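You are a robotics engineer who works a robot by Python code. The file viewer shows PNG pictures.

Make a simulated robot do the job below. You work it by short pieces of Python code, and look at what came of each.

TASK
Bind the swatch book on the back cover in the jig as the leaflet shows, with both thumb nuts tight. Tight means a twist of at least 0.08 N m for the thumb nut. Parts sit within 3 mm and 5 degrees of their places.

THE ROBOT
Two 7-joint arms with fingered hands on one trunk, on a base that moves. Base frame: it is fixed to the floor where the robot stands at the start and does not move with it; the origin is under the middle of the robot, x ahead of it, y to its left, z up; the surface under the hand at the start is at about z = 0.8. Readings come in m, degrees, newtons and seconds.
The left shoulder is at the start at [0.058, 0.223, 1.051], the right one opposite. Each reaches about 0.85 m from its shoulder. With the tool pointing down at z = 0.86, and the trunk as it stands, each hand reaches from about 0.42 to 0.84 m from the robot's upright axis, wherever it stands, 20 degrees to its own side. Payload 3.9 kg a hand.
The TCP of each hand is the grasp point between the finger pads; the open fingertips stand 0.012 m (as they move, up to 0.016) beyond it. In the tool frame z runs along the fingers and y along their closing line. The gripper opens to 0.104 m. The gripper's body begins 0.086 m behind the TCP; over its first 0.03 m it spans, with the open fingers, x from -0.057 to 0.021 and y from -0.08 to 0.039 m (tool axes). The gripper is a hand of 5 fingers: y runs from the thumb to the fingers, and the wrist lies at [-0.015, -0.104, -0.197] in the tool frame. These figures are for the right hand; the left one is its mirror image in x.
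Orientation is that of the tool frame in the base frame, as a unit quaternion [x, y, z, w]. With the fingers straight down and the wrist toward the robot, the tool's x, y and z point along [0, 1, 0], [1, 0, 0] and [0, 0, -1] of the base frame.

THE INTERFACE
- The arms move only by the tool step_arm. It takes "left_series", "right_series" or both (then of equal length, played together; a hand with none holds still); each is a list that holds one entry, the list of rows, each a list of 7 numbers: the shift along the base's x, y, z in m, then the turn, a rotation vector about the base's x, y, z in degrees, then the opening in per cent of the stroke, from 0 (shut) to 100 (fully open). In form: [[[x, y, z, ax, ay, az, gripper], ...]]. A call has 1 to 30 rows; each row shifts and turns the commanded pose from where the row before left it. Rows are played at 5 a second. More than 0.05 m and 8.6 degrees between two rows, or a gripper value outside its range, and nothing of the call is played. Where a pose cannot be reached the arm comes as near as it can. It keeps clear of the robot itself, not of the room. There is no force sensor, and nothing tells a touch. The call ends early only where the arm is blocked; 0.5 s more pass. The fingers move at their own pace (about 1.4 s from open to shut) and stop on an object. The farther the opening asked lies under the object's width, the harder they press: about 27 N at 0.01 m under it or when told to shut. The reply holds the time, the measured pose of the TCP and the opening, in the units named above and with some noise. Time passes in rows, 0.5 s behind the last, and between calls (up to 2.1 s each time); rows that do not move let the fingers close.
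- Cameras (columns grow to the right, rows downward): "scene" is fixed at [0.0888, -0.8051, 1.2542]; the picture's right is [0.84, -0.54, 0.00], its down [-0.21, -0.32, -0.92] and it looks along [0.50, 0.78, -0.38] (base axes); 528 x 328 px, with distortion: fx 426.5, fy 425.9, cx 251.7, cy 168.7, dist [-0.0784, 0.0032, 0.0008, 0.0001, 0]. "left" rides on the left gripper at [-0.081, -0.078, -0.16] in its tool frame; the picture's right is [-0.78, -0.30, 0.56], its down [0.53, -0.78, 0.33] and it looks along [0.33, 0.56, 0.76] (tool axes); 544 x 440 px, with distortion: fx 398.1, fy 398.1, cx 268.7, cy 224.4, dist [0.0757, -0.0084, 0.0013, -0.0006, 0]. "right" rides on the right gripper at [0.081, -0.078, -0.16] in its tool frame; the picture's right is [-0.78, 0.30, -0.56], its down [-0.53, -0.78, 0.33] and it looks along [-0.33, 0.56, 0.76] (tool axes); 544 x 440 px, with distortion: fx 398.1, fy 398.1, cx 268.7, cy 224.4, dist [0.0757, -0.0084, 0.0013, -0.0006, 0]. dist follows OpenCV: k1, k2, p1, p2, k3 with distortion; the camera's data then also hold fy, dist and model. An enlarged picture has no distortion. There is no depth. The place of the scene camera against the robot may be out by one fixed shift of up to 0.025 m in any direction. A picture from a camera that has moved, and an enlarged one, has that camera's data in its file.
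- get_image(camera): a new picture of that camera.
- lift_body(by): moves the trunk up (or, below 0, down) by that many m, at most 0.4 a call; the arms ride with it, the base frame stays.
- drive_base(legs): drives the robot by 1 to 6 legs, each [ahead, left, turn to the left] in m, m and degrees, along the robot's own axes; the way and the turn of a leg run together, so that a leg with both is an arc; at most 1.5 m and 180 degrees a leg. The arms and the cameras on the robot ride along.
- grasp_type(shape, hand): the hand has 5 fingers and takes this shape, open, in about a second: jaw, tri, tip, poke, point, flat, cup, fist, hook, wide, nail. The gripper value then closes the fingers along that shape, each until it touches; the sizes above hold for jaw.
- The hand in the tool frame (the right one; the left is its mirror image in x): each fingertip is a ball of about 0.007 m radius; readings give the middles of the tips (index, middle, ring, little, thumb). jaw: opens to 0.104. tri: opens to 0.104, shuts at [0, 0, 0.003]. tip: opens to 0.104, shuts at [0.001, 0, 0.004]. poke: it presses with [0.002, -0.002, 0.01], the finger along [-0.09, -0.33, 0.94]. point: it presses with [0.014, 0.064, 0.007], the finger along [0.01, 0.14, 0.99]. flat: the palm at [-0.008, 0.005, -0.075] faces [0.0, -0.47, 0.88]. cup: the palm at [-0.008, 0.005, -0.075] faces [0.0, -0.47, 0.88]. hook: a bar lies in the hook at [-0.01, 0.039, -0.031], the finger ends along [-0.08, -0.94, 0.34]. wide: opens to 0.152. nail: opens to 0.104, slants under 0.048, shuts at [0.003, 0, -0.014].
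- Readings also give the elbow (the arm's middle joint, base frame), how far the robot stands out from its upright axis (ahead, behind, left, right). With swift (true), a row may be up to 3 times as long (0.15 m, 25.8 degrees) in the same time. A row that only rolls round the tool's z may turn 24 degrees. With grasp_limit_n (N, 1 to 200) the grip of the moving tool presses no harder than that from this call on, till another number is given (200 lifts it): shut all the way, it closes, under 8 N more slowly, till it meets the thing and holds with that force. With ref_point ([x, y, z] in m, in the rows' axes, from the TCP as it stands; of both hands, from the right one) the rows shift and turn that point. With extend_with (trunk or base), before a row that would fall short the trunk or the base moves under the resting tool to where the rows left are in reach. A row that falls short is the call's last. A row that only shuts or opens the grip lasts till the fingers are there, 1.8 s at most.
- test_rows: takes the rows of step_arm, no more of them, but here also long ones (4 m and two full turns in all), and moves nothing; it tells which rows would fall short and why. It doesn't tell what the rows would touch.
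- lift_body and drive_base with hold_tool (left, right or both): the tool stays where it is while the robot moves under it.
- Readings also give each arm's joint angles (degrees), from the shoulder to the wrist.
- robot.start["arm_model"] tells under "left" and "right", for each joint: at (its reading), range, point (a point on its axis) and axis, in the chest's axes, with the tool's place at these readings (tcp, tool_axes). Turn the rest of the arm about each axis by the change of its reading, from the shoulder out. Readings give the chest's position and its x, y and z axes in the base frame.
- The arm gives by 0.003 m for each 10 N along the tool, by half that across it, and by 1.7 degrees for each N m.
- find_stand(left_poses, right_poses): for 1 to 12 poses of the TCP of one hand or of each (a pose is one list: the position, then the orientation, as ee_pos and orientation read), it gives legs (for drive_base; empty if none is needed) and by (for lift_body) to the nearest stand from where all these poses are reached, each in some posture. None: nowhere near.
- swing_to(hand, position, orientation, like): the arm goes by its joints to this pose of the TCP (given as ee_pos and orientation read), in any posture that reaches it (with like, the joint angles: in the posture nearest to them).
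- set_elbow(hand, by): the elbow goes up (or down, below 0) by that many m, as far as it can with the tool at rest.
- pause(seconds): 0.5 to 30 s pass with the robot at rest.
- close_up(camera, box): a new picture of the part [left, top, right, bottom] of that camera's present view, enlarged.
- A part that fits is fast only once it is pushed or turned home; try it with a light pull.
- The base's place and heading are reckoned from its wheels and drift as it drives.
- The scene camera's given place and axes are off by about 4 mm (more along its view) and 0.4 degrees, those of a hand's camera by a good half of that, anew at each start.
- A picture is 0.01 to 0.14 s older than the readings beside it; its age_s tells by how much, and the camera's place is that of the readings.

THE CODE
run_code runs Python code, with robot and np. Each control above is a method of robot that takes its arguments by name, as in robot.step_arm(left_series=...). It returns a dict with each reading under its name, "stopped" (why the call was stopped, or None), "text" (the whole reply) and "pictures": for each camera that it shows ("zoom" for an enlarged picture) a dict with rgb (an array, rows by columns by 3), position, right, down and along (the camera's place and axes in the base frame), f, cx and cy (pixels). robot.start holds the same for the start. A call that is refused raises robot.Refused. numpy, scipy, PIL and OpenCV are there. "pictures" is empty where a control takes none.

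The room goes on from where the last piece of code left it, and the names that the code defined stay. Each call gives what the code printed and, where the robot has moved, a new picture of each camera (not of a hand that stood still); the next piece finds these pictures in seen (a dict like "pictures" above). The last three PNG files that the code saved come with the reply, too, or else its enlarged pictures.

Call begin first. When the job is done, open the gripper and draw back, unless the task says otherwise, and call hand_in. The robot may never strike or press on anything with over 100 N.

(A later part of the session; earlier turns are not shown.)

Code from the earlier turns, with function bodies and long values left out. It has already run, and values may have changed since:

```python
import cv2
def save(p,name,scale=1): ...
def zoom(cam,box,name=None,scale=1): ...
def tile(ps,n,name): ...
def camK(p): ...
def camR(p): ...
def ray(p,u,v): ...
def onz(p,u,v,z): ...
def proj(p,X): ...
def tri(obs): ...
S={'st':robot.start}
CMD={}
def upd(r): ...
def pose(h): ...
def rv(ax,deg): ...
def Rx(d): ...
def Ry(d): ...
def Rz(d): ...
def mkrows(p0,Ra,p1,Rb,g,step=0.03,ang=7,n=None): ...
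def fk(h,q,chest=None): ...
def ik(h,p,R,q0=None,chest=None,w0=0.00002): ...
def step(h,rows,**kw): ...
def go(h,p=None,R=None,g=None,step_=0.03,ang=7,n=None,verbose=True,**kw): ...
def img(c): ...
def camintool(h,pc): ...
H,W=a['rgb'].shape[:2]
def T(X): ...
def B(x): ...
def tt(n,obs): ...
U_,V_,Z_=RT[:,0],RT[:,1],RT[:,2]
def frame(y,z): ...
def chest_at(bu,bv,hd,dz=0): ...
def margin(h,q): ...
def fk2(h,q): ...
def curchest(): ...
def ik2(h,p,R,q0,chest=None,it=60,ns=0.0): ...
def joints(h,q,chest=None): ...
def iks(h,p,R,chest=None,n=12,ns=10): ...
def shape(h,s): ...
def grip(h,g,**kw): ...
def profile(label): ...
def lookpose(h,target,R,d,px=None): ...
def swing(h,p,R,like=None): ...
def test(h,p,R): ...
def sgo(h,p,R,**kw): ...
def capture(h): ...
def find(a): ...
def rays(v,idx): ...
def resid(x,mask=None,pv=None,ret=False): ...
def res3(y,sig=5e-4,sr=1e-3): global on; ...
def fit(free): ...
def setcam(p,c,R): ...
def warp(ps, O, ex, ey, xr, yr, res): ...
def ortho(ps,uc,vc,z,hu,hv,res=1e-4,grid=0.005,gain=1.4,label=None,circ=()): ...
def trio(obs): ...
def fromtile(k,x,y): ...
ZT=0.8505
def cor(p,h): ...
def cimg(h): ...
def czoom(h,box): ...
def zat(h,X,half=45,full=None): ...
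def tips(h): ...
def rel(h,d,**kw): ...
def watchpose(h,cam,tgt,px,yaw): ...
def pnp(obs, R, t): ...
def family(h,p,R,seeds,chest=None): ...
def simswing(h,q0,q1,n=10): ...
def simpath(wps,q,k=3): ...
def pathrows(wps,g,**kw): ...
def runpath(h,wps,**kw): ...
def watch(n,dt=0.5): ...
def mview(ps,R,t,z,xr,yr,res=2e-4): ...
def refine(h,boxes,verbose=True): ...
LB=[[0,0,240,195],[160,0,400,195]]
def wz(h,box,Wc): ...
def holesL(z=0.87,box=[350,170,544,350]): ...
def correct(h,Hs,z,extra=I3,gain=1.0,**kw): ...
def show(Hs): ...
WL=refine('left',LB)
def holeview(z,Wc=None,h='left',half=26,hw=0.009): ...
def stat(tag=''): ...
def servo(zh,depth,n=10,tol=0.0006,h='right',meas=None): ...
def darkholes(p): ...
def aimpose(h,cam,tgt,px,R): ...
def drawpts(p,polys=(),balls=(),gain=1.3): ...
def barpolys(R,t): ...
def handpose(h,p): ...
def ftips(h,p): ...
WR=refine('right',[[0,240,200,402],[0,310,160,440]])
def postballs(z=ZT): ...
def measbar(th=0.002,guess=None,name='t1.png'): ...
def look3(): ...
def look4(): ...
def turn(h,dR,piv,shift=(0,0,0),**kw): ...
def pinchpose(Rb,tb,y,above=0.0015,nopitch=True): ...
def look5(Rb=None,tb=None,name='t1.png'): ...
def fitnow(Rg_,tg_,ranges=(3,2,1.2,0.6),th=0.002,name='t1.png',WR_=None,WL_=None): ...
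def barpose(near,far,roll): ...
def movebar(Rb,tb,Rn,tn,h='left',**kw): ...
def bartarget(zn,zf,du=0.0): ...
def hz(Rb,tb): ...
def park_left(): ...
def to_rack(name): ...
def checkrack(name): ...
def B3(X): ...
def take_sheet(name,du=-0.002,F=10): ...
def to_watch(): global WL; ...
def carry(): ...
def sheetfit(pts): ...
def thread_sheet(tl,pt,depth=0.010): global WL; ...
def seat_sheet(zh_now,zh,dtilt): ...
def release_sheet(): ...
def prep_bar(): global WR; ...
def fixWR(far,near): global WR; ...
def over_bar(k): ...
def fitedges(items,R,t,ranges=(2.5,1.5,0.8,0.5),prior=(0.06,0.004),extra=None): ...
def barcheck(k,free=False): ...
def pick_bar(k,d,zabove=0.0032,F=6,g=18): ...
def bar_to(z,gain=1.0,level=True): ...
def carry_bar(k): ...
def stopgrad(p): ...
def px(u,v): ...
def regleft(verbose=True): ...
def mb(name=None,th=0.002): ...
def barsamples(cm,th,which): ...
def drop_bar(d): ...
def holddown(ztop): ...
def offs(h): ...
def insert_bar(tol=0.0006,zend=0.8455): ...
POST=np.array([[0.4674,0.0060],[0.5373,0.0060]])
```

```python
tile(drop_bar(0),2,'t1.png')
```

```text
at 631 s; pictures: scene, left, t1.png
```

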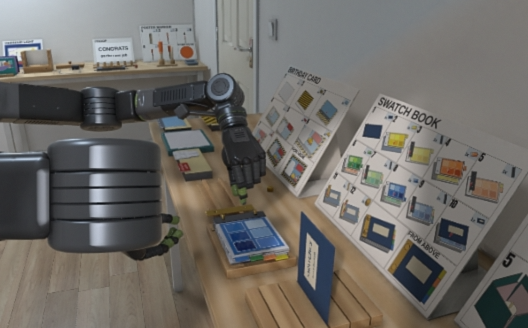

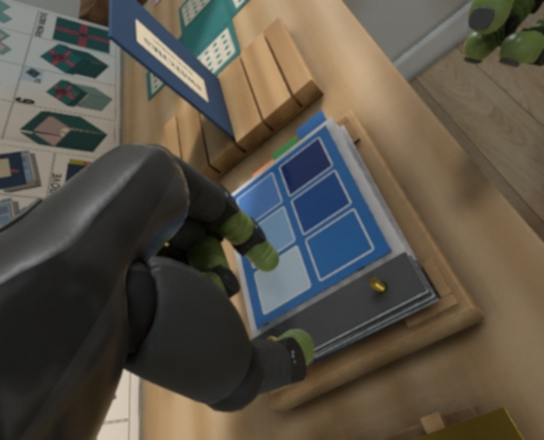

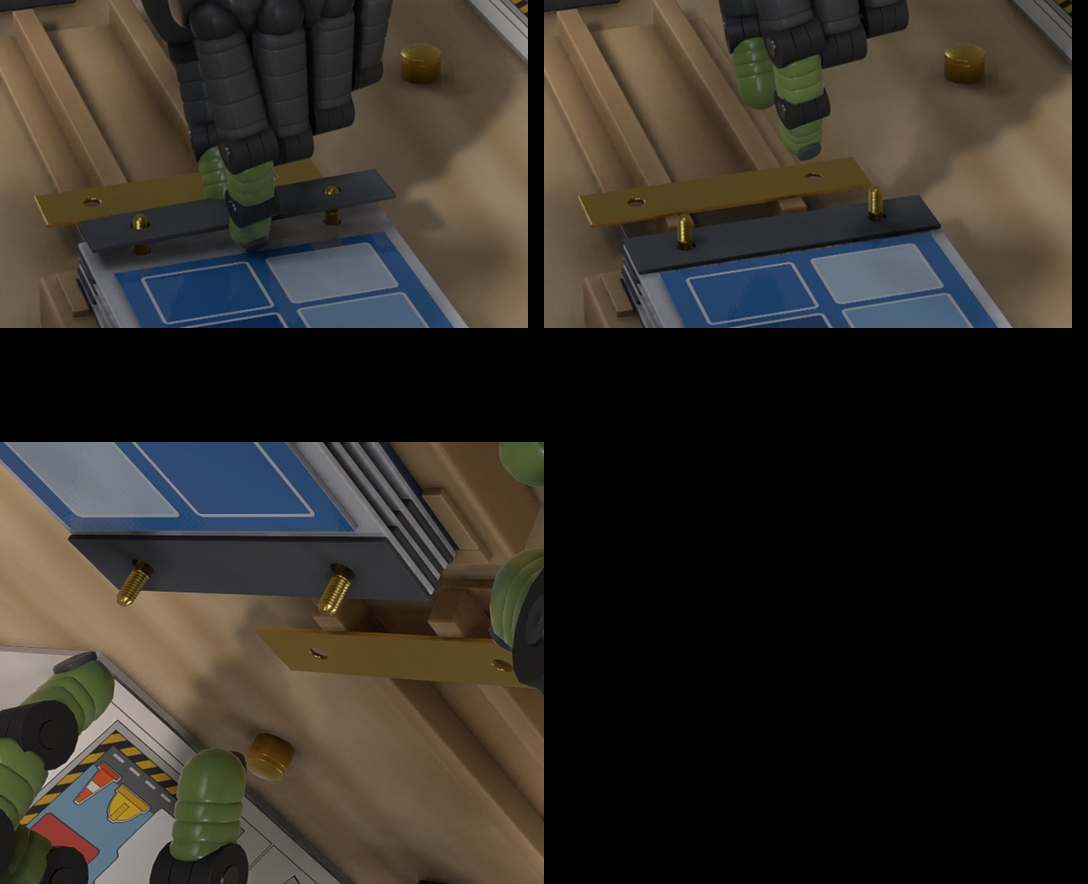

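```python
i1=drawpts(wz('right',[160,280,240,345],WR),gain=1.8);i2=drawpts(wz('right',[85,285,165,350],WR),gain=1.8)
park_left()
r=to_rack('cover')
tile([i1,i2,checkrack('cover'),zoom('scene',[240,160,420,328])],2,'t1.png')
```

```text
left at [0.5585 0.0416 1.0015] err [-0.0005  0.0002  0.0022] [-0.3  0.2 -0.1] open 0.0324 q [98.3, 38.6, -73.1, 65.5, 78.8, -88.6, 26.2]
[ 0.5383 -0.3592  0.9458] [-0.0017  0.0013  0.0012] [56.3, 49.2, -44.2, 61.7, 142.3, -51.3, -0.4]
hand [ 0.5399 -0.3597  0.945 ] cmd [ 0.5403 -0.36    0.9446] tips [[0.5535, -0.3541, 0.9536], [0.5524, -0.3574, 0.9365], [0.5254, -0.3569, 0.9445]]
at 646 s; pictures: scene, right, left, t1.png
```

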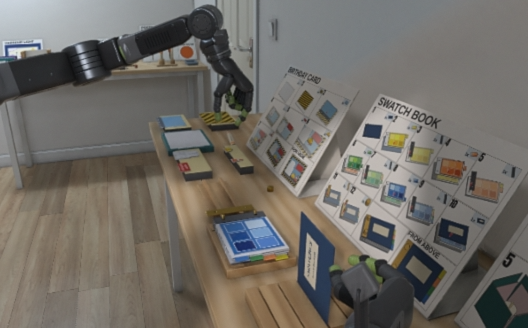

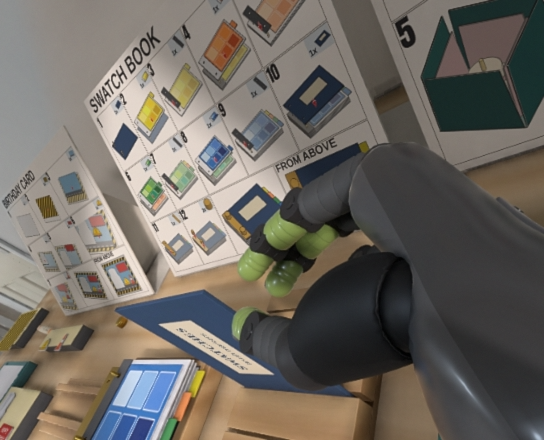

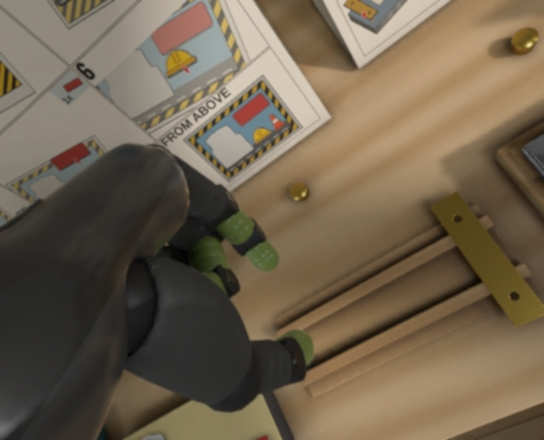

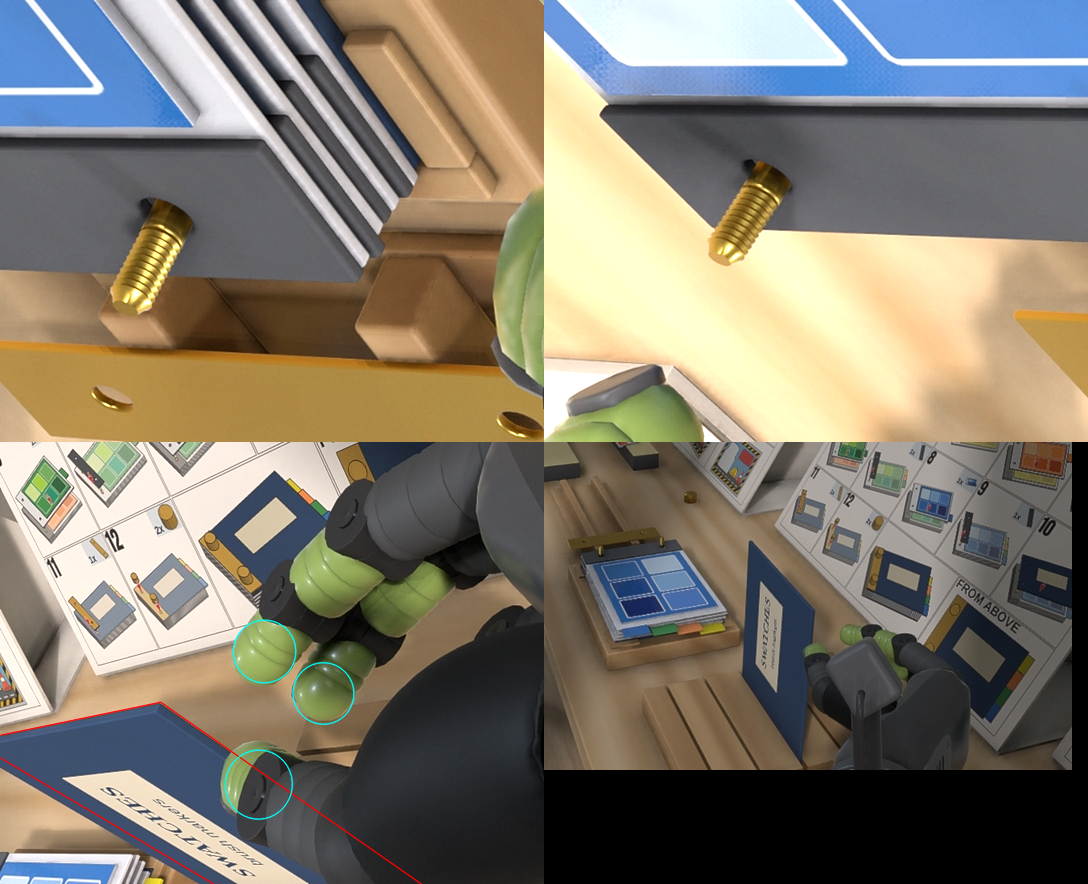

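```python
take_sheet('cover',-0.001)
```

```text
right at [ 0.4427 -0.4427  0.9384] err [0.0006 0.0006 0.0018] [-0.  -0.2  0.5] open 0.0117 q [54.9, 47.0, -45.2, 67.1, 139.4, -44.6, 2.2]
hand [ 0.5421 -0.3135  0.9371] cmd [ 0.5418 -0.3138  0.9366] tips [[0.5557, -0.308, 0.9457], [0.5546, -0.3113, 0.9286], [0.5276, -0.3108, 0.9367]]
0.0 [[0.0091, 0.0062, 0.0051], [-0.0093, 0.0064, 0.0034], [-0.0255, -0.0051, -0.0651], [-0.0373, -0.005, -0.0705], [0.0, -0.0073, 0.0029]]
hand [ 0.542  -0.3136  0.9372] cmd [ 0.5418 -0.3138  0.9366] tips [[0.5481, -0.3069, 0.9453], [0.5484, -0.3118, 0.9275], [0.5347, -0.3108, 0.9367]]
at 652 s; pictures: scene, right, t1.png
```

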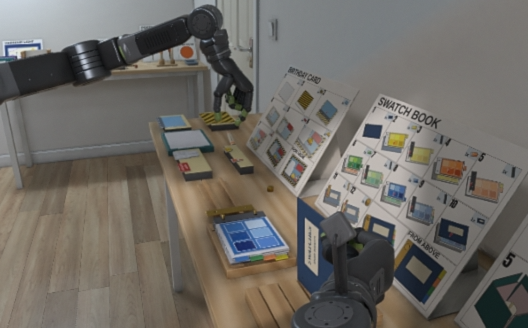

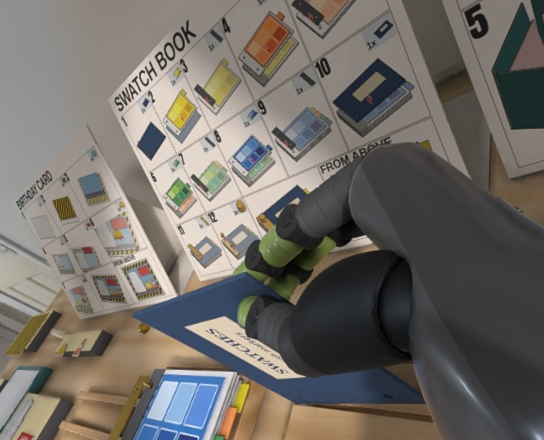

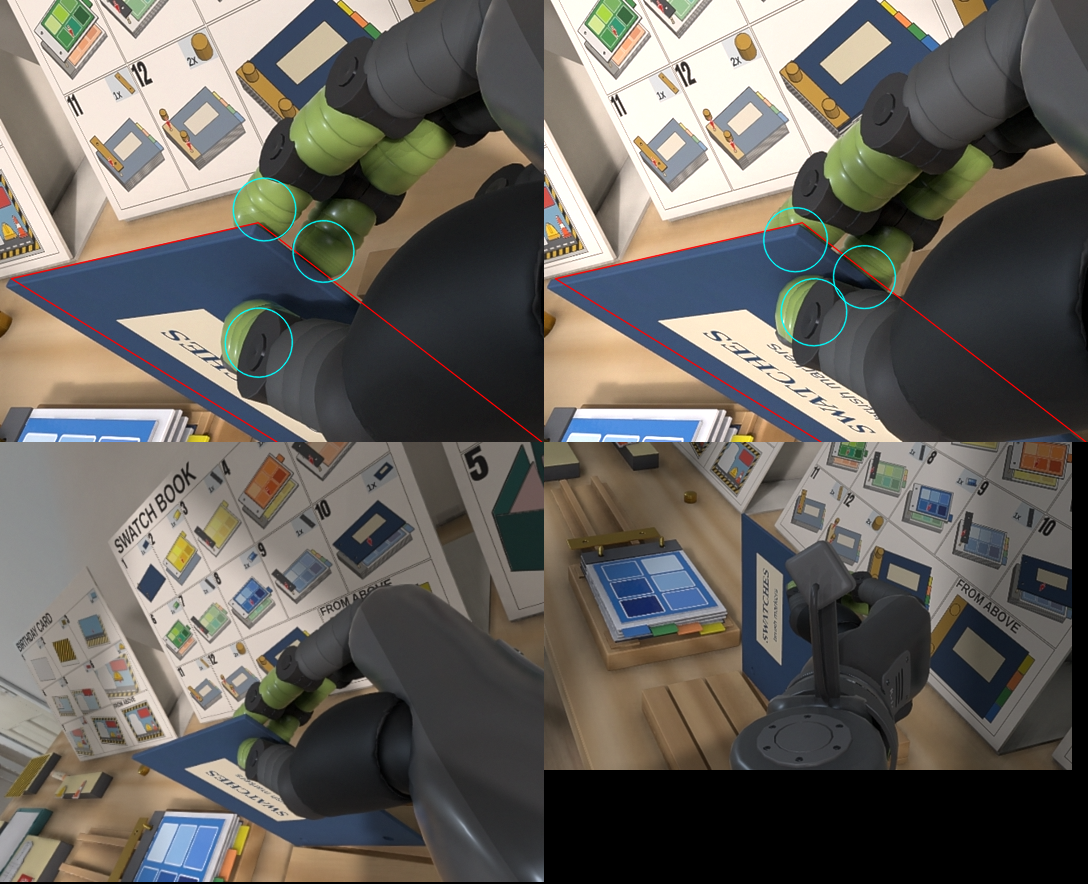

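```python
rel('right',[0,0,0.18],step_=0.012)
to_watch()
tile(holeview(ZT)+[cimg('right'),cimg('scene')],2,'t1.png')
```

```text
right at [ 0.4425 -0.4435  1.147 ] err [ 0.0004 -0.0002  0.0004] [-0.1 -0.2  0.5] open 0.0 q [80.3, 52.3, -52.1, 73.0, 129.5, -48.1, 31.5]
left at [ 0.5336 -0.056   0.941 ] err [ 0.0005 -0.0008  0.0017] [ 0.1  0.3 -0. ] open 0.0324 q [93.1, 30.8, -75.7, 70.5, 74.0, -83.9, 39.0]
refine left 102 [0.19 0.04 0.69] [-0.046 -0.022  0.003] 0.25
at 658 s; pictures: scene, right, left, t1.png
```

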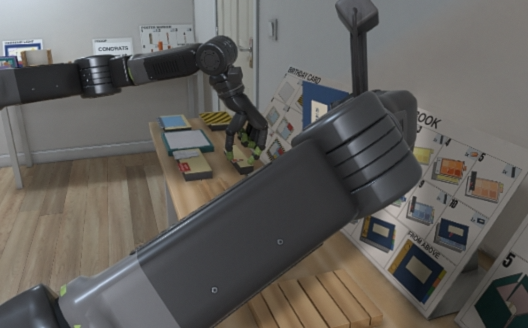

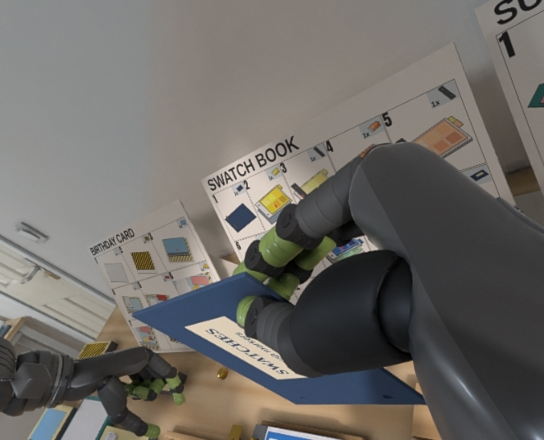

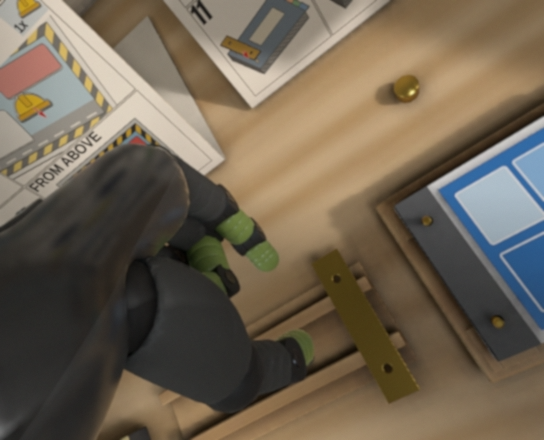

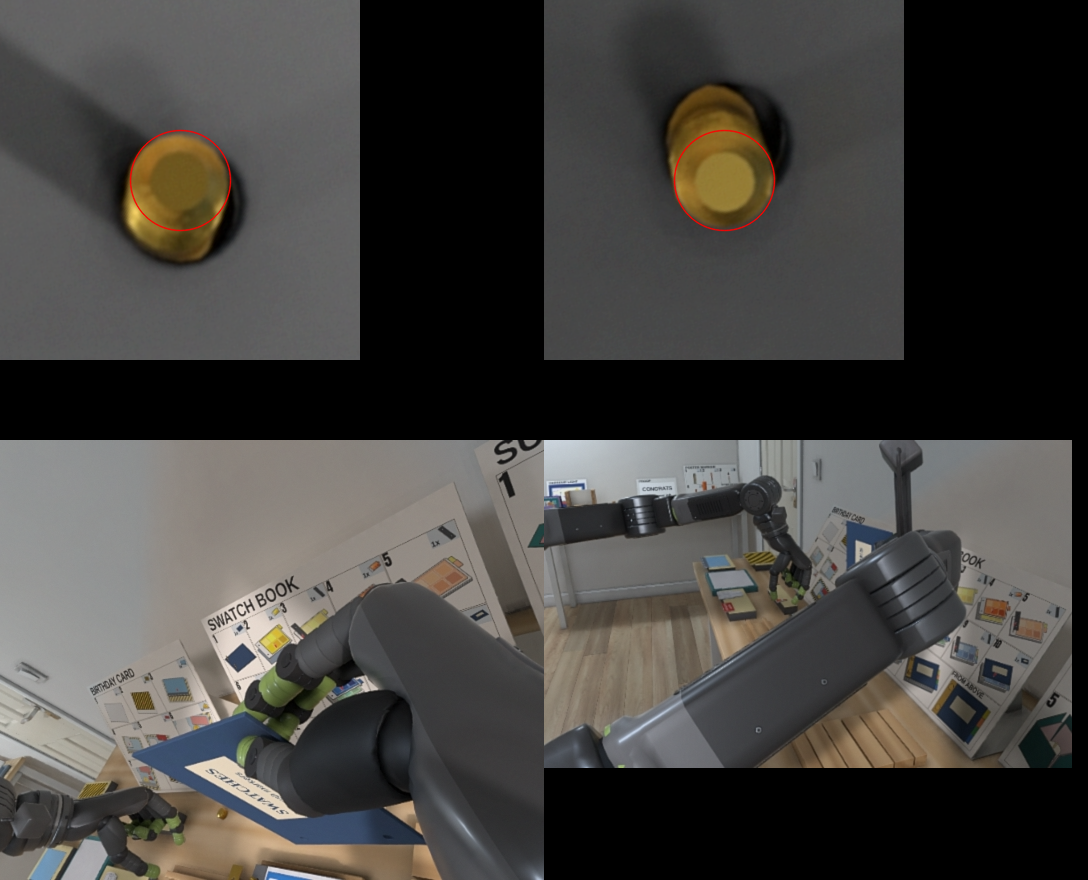

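```python
POST[:]=[[0.4675,0.0060],[0.5375,0.0060]]
carry()
p=wz('left',[350,170,544,350],WL);a=czoom('right',[120,250,330,420]);a2=czoom('right',[270,300,440,438])
tile([a,a2,p,zoom('scene',[170,150,310,270])],2,'t1.png')
```

```text
left at [0.5606 0.0416 0.9816] err [0.0016 0.0002 0.0023] [-0.   0.3 -0. ] open 0.0324 q [96.5, 39.4, -73.5, 66.4, 78.2, -86.7, 26.3]
[ 0.4578 -0.1106  0.9279] [ 0.0019 -0.0001  0.0029] [102.7, 17.6, -111.6, 114.6, 35.1, -81.1, -85.1]
left at [ 0.5345 -0.055   0.9417] err [0.0014 0.0002 0.0024] [-0.   0.3 -0. ] open 0.0324 q [93.7, 30.7, -76.5, 70.1, 74.6, -83.6, 38.9]
refine left 111 [-0.34 -0.28 -0.32] [ 0.065  0.008 -0.125] 0.23
at 675 s; pictures: scene, right, t1.png
```

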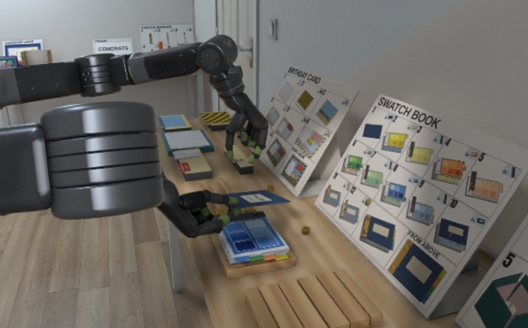

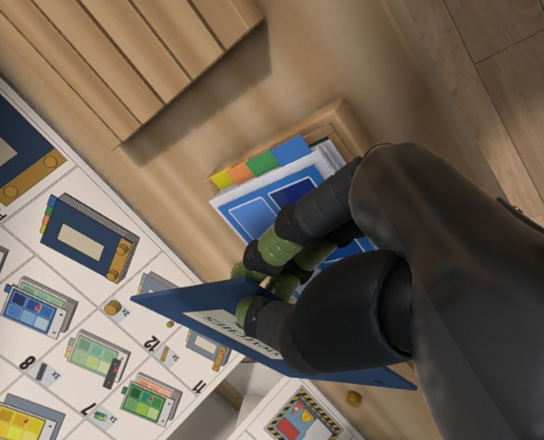

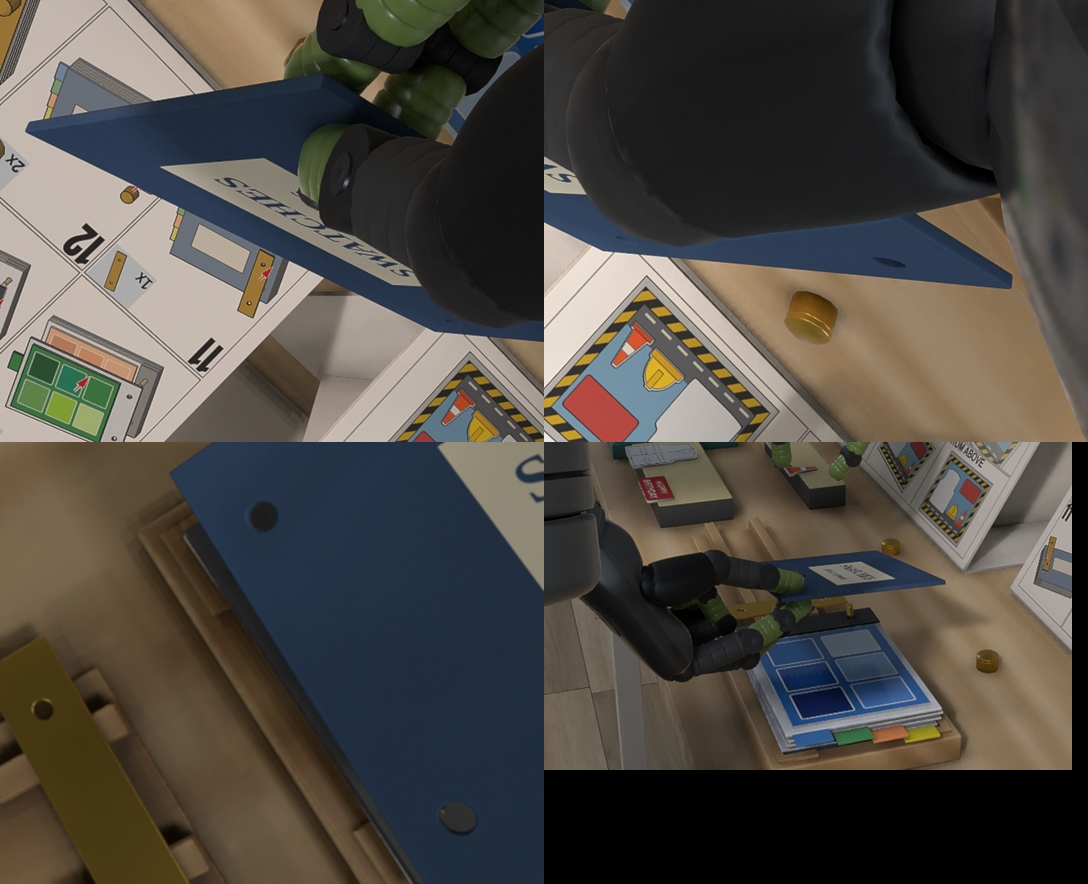

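```python
def blueholes(p):
    rgb=cv2.GaussianBlur(p['rgb'],(0,0),0.8).astype(np.float32)
    bl=(rgb[...,2]-rgb[...,0])/(rgb[...,2]+rgb[...,0]+1e-3)
    m=(bl>0.25).astype(np.uint8)
    cs,hier=cv2.findContours(m,cv2.RETR_CCOMP,cv2.CHAIN_APPROX_NONE);out=[]
    for c,hh in zip(cs,hier[0]):
        if hh[3]<0: continue
        c=cv2.convexHull(c);A=cv2.contourArea(c)
        if A<200 or len(c)<6: continue
        (x,y),(a_,b_),_=cv2.fitEllipse(c)
        if min(a_,b_)/max(a_,b_)>0.65 and max(a_,b_)<55: out.append((x,y,(a_+b_)/2))
    return sorted(out,key=lambda o:o[1])
darkholes_white=darkholes
def darkholes(p): return [o for o in blueholes(p) if o[2]>17 and 25<o[0]<525]
print(darkholes(p))
Hs,p=holesL(0.9);print(Hs)
tl,pt=sheetfit([(26,134),(317,88),(627-W,238),(889-W,262)])
```

```text
[(262.0274353027344, 74.49470520019531, 30.716349601745605), (457.4355773925781, 374.26666259765625, 37.10158348083496)]
[[0.471  0.0043 0.8929]
 [0.541  0.0024 0.8929]]
tilt 16.6 pitch 1.3 holes [0.4711 0.0041 0.8923] [0.5411 0.0023 0.8907] [-0.9 -1.1  0.8  0.7  3.1  1.9 -2.1 -0.7  0.6  0.9  0.2 -1.6]
at 675 s; pictures: 1571_zoom.png
```

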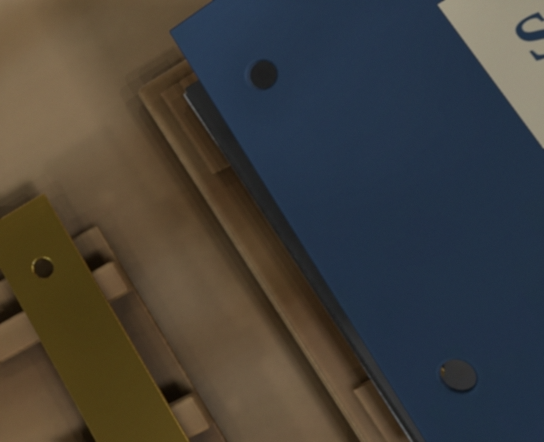

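```python
Hs,p=holesL(0.89);correct('right',Hs,0.866,extra=rv(V_,-pt)@rv(U_,tl-14),step_=0.006);upd(robot.pause(seconds=0.5))
WL=refine('left',LB)
for i in range(3):
    Hs,p=holesL()
    if Hs is None: break
    show(Hs);correct('right',Hs,0.857,gain=0.8,step_=0.004);upd(robot.pause(seconds=0.5))
Hs,p=holesL()
if Hs is not None: show(Hs)
a=czoom('right',[120,250,330,420]);a2=czoom('right',[270,300,440,438])
tile(holeview(ZT)+[a2,zoom('scene',[170,170,310,270]),p,a],2,'t1.png');print(T(CMD['right'][0]))
```

```text
refine left 107 [-0.31 -0.08 -0.28] [ 0.046  0.019 -0.141] 0.26
err mm [[-1.48, -1.37], [-1.48, -0.92]] z [0.8668 0.8668]
err mm [[-1.69, 0.8], [-1.69, 0.78]] z [0.8556 0.8556]
err mm [[0.49, -0.99], [0.49, -1.37]] z [0.858 0.858]
err mm [[-1.49, -0.54], [-1.49, 0.22]] z [0.8537 0.8537]
[ 0.4571 -0.1098  0.8823]
at 681 s; pictures: scene, right, t1.png
```

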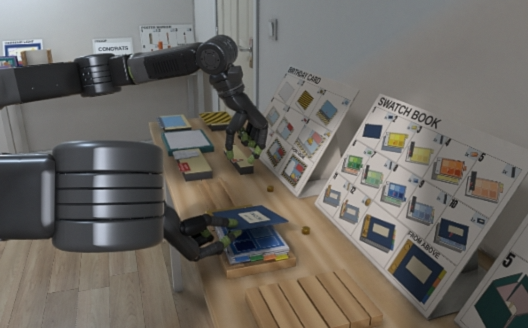

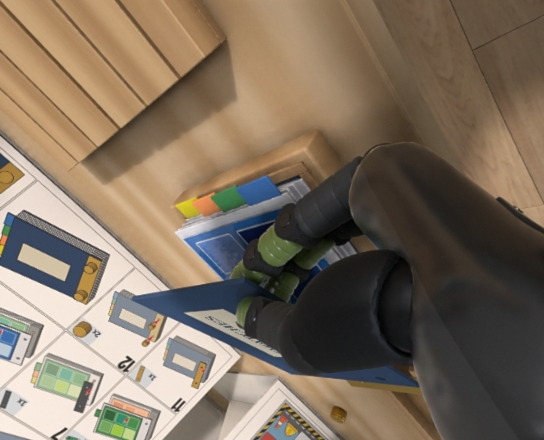

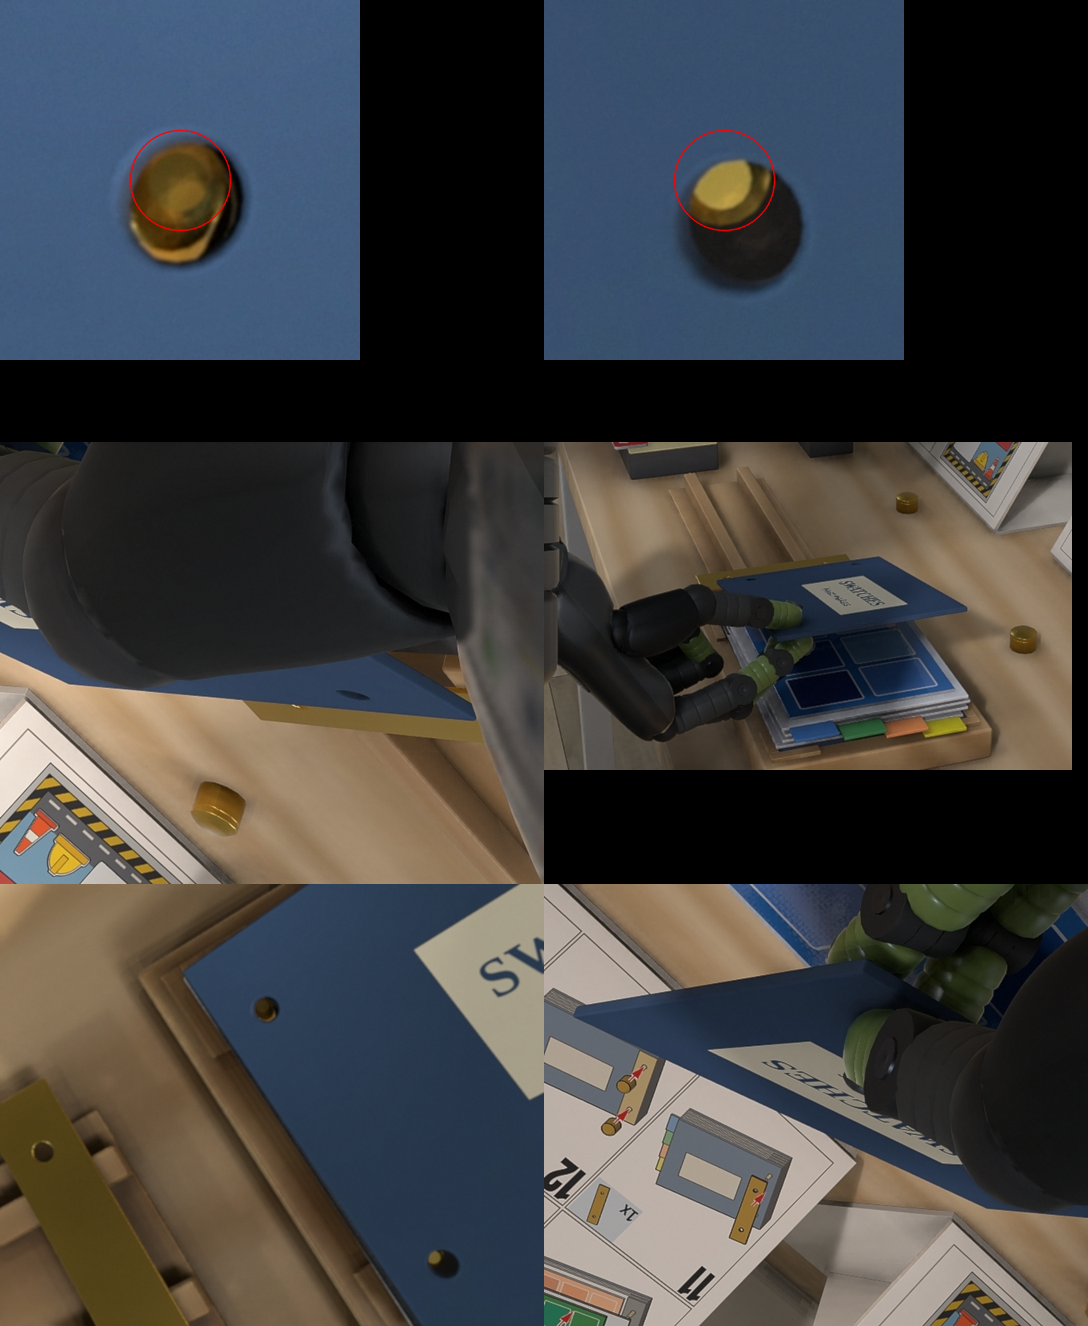

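```python
def servo2(zh,n=10,tol=0.0006,g=0.5):
    for i in range(n):
        Hs,p=holesL()
        if Hs is None: return None
        e=np.linalg.norm(Hs[:,:2]-POST,axis=1).max();show(Hs);z=Hs[:,2].mean()
        if e<tol and z<zh+0.0015: return Hs
        correct('right',Hs,z+g*(zh-z),gain=g,n=3);upd(robot.pause(seconds=0.5))
    return None
Hs=servo2(0.8538)
if Hs is not None:
    rel('right',[0,0,-0.004],n=4);upd(robot.pause(seconds=0.5));stat()
tile(holeview(ZT)+[czoom('right',[270,300,440,438]),zoom('scene',[170,170,310,270])],2,'t1.png');print(T(CMD['right'][0]))
```

```text
err mm [[-1.47, -0.53], [-1.47, 0.21]] z [0.8536 0.8536]
err mm [[-1.19, -0.13], [-1.2, 0.34]] z [0.8539 0.8539]
err mm [[-1.1, -0.18], [-1.11, 0.29]] z [0.854 0.854]
err mm [[-0.57, 0.22], [-0.58, 0.76]] z [0.8538 0.8538]
err mm [[1.06, 0.62], [1.06, 0.6]] z [0.8543 0.8543]
err mm [[0.62, -0.23], [0.62, -0.37]] z [0.8544 0.8544]
err mm [[-0.16, -0.34], [-0.16, -0.42]] z [0.8546 0.8546]
right at [ 0.4128 -0.2233  0.8799] err [-0.0001  0.0007  0.0022] [-0.3 -0.4 -0.1] open 0.0 q [95.9, 17.4, -115.3, 112.6, 24.8, -78.8, -80.1]
 690.6 [[-0.54, 0.27], [-0.54, 0.01]] 0.8497 ft [[10.1, 4.5, 5.0], [-9.9, 6.7, 2.8], [1.6, -7.7, 3.0]] rot [-0.2 -0.5 -0.3]
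[ 0.4568 -0.1095  0.8777]
at 691 s; pictures: scene, right, t1.png
```

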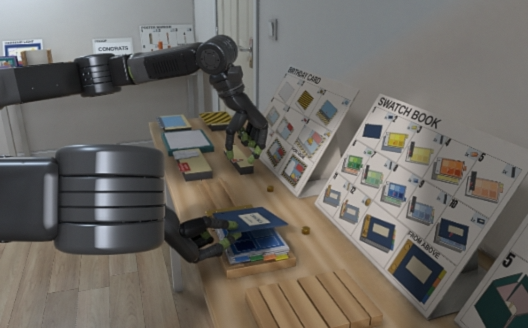

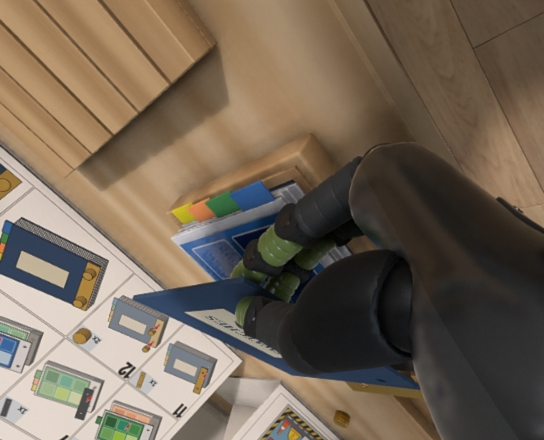

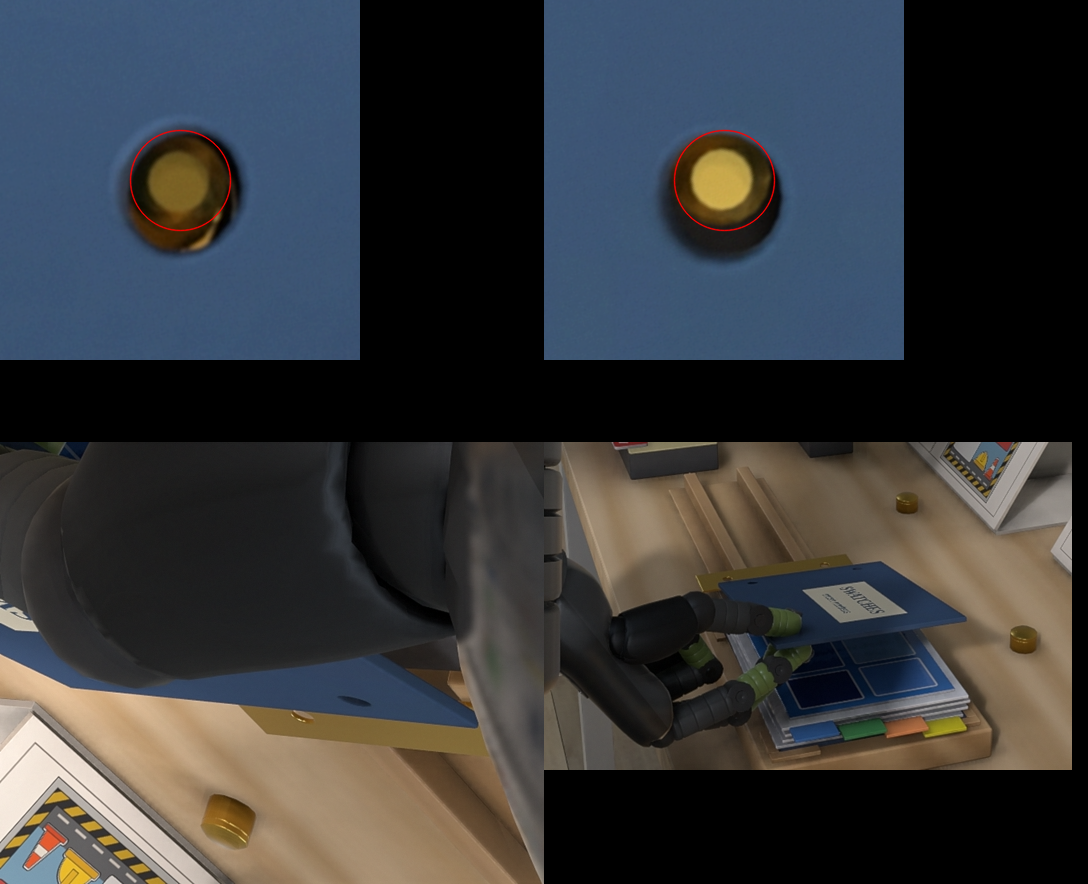

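```python
i1=seat_sheet(0.850,0.8462,1.3)
tile(i1,2,'t2.png')
stat()
```

```text
right at [ 0.4131 -0.2228  0.8794] err [0.0001 0.0006 0.0029] [-0.5 -0.3 -0.2] open 0.0 q [96.2, 16.6, -115.5, 111.9, 25.8, -79.4, -81.1]
[ 0.4568 -0.1089  0.8765]
 692.4 [[0.6, 0.5], [0.6, 0.42]] 0.8467 ft [[10.2, 4.8, 4.8], [-9.4, 6.6, 3.1], [1.4, -7.1, 3.3]] rot [-0.4 -0.3 -0.3]
at 692 s; pictures: scene, t2.png
```

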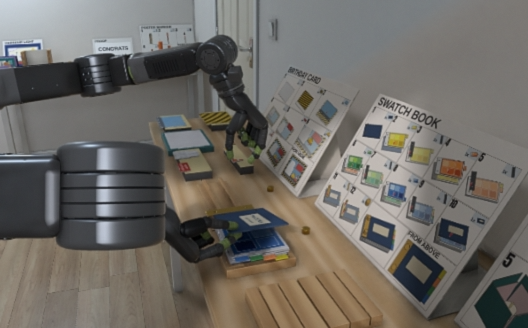

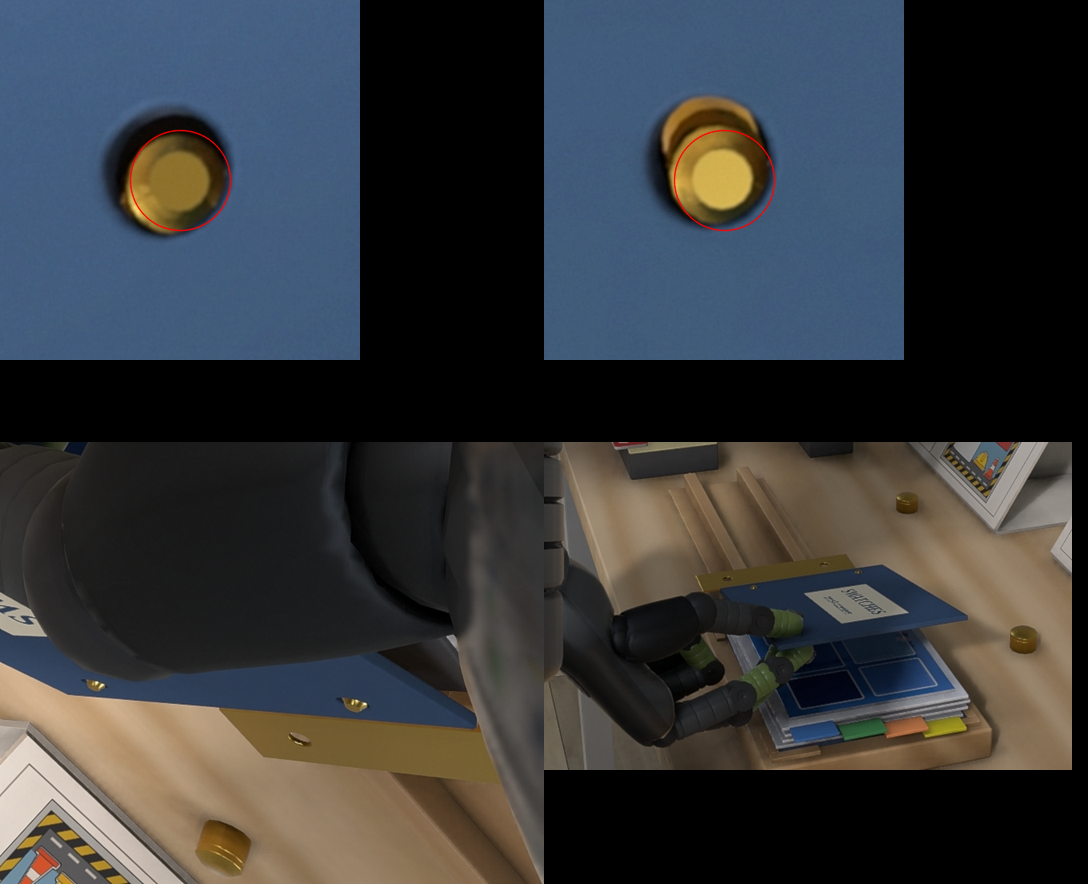

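```python
turn('right',rv(U_,-0.3),[0.502,0.006,0.847],[-0.0003,-0.0003,-0.0026],n=4);upd(robot.pause(seconds=0.5));stat()
i1=holeview(ZT)
i2=holddown(0.8465)
tile(i1+i2,2,'t2.png')
```

```text
right at [ 0.4126 -0.2235  0.8766] err [-0.0001 -0.      0.0021] [-0.3 -0.4 -0. ] open 0.0 q [95.8, 16.6, -115.7, 111.9, 25.3, -79.4, -80.9]
 694.1 [[0.39, 0.31], [0.39, 0.04]] 0.8451 ft [[8.8, 5.0, 3.7], [-9.4, 6.6, 3.1], [-0.7, -7.2, 3.2]] rot [-0.1 -0.4 -0.1]
left at [ 0.4827 -0.1204  0.8618] err [0.0015 0.0002 0.0023] [ 0.1  0.2 -0. ] open 0.0033 q [86.6, 26.3, -80.5, 78.8, 67.6, -78.8, 53.1]
[[0.5044 0.0078 0.8554]
 [0.4881 0.0088 0.8622]]
at 698 s; pictures: scene, left, t2.png
```

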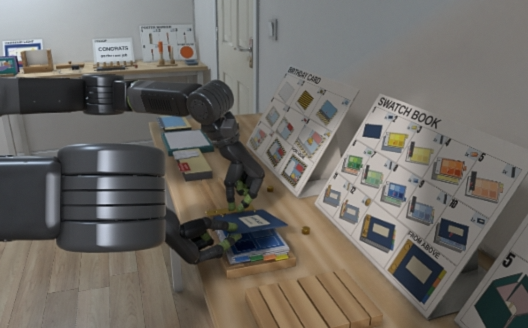

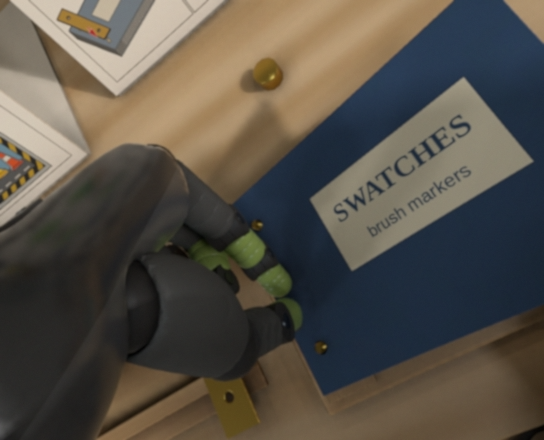

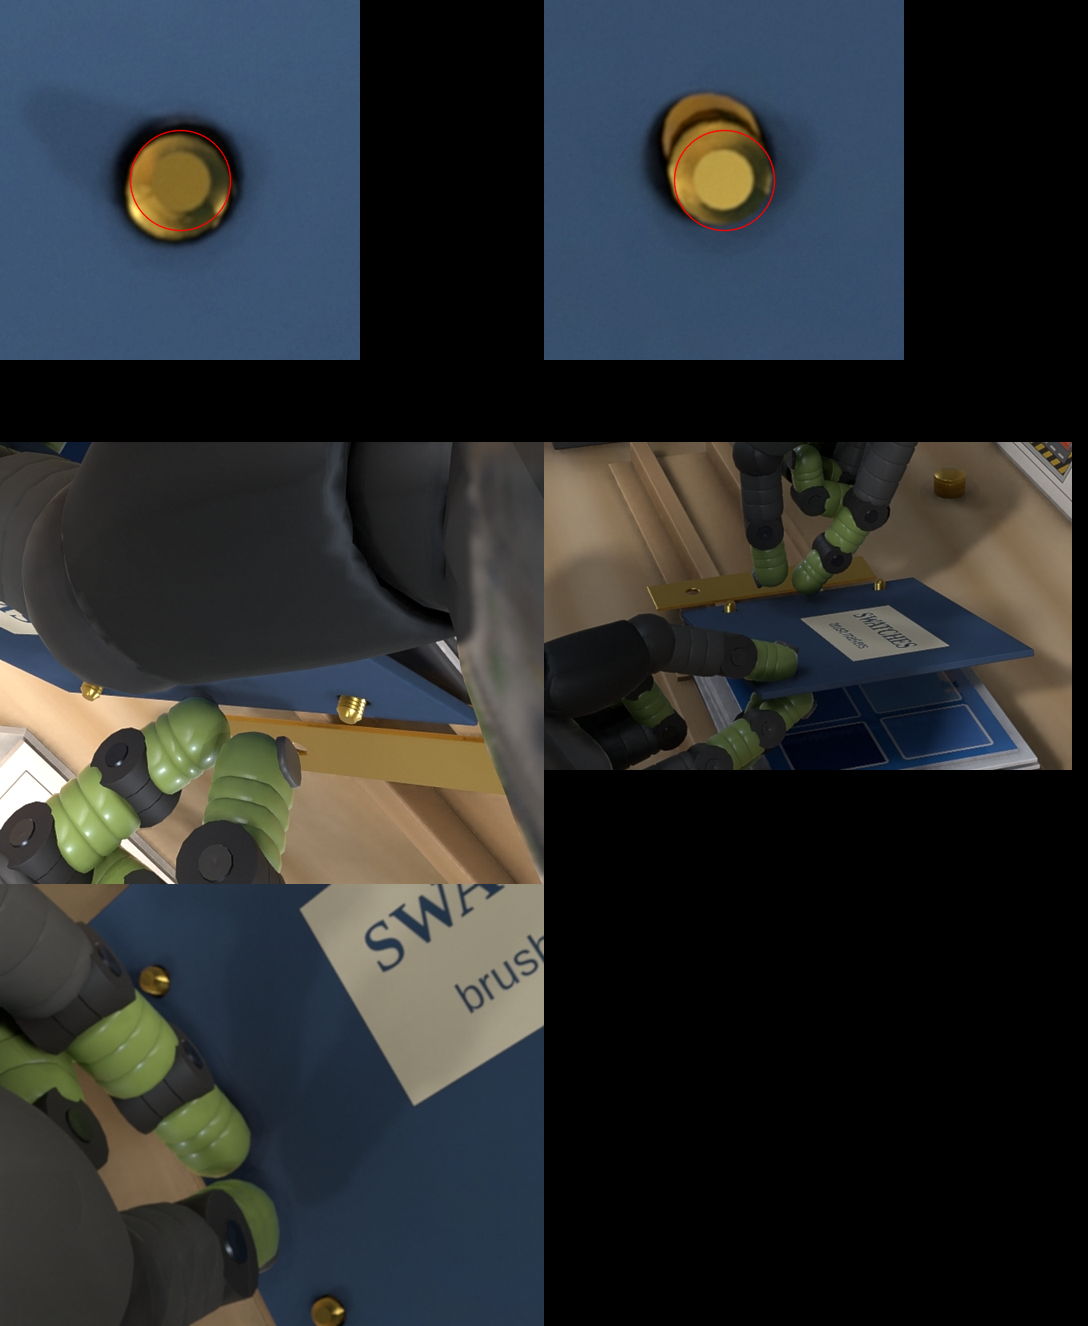

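```python
rel('left',[-0.006,0,0],n=2,verbose=False)
rel('left',[0,0,-0.0032],n=3);upd(robot.pause(seconds=0.5));print(tips('left')[[0,4]])
j=czoom('right',[270,300,440,438])
rel('right',[0,0,0.001],g=8,verbose=False)
upd(robot.pause(seconds=0.5))
tile([j,czoom('right',[270,300,440,438]),zoom('scene',[190,180,290,250]),czoom('left',[200,190,400,352])],2,'t1.png')
```

```text
left at [ 0.4764 -0.1182  0.8592] err [0.001  0.0009 0.0029] [-0.1 -0.  -0.1] open 0.0033 q [86.1, 27.1, -80.5, 80.7, 67.1, -78.9, 54.3]
[[0.496  0.007  0.8535]
 [0.4817 0.009  0.8596]]
at 702 s; pictures: scene, right, left, t1.png
```

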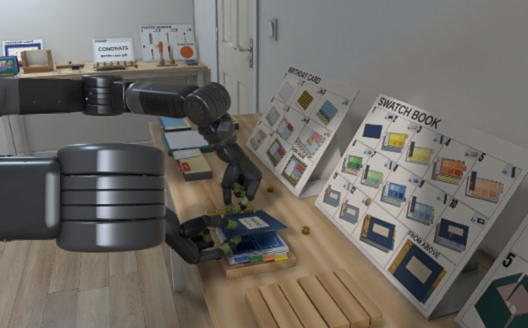

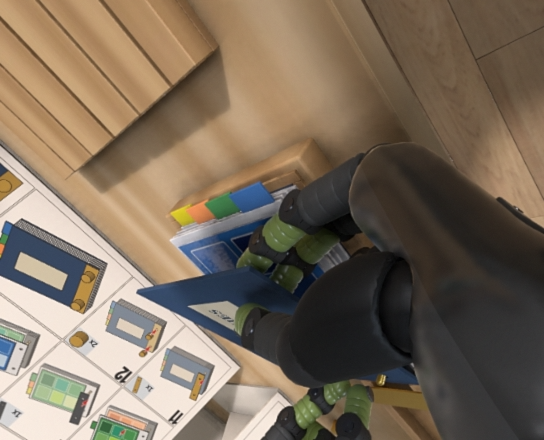

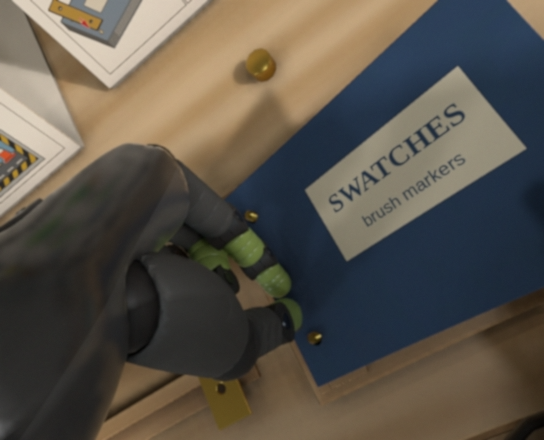

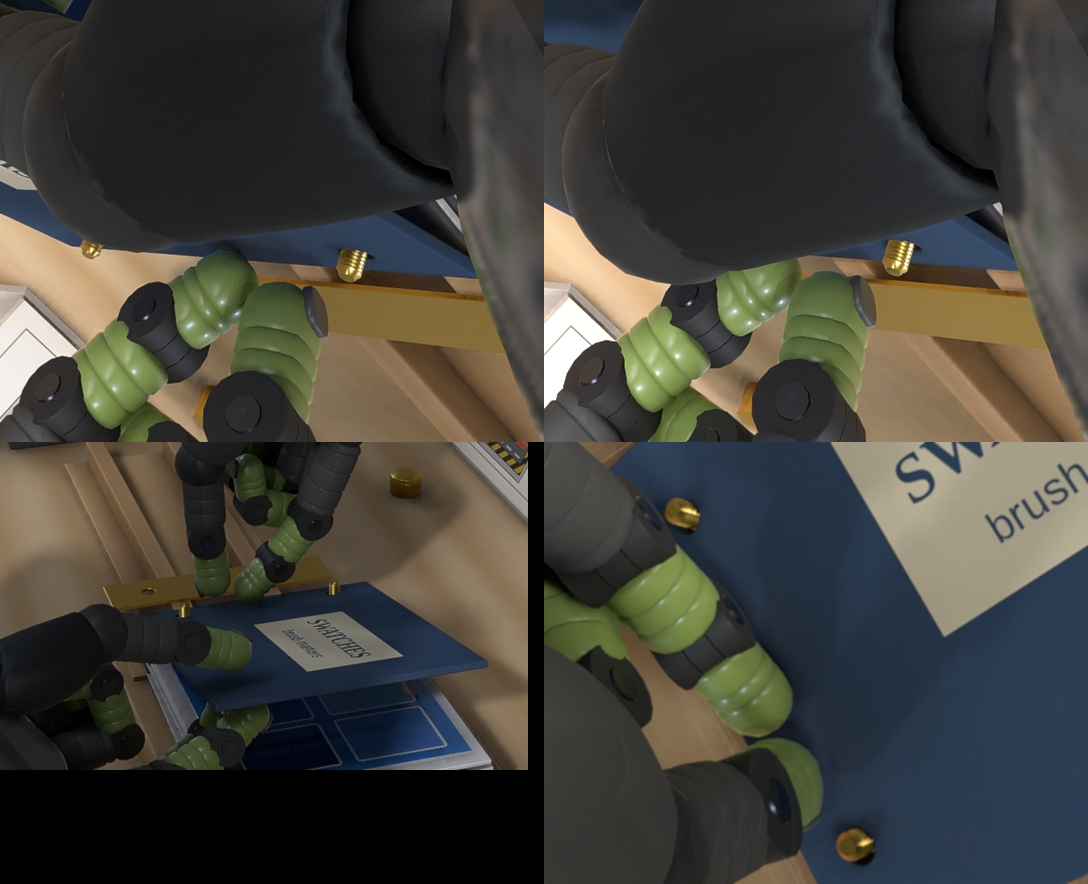

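```python
rel('left',[0,0,-0.0015],n=2,verbose=False)
ims=[]
rel('right',[-0.008,0,-0.002],step_=0.004,verbose=False);ims.append(zoom('scene',[170,170,310,270]))
rel('left',[0,0,-0.001],n=1,verbose=False)
rel('right',[-0.008,0,0.0],step_=0.004,verbose=False);ims.append(zoom('scene',[170,170,310,270]))
rel('right',[-0.020,0,0.0],step_=0.006,verbose=False);ims.append(zoom('scene',[170,170,310,270]))
rel('left',[0,0,0.03],step_=0.01,verbose=False);ims.append(zoom('scene',[170,170,310,270]))
tile(ims,2,'t1.png')
```

```text
at 709 s; pictures: scene, right, left, t1.png
```

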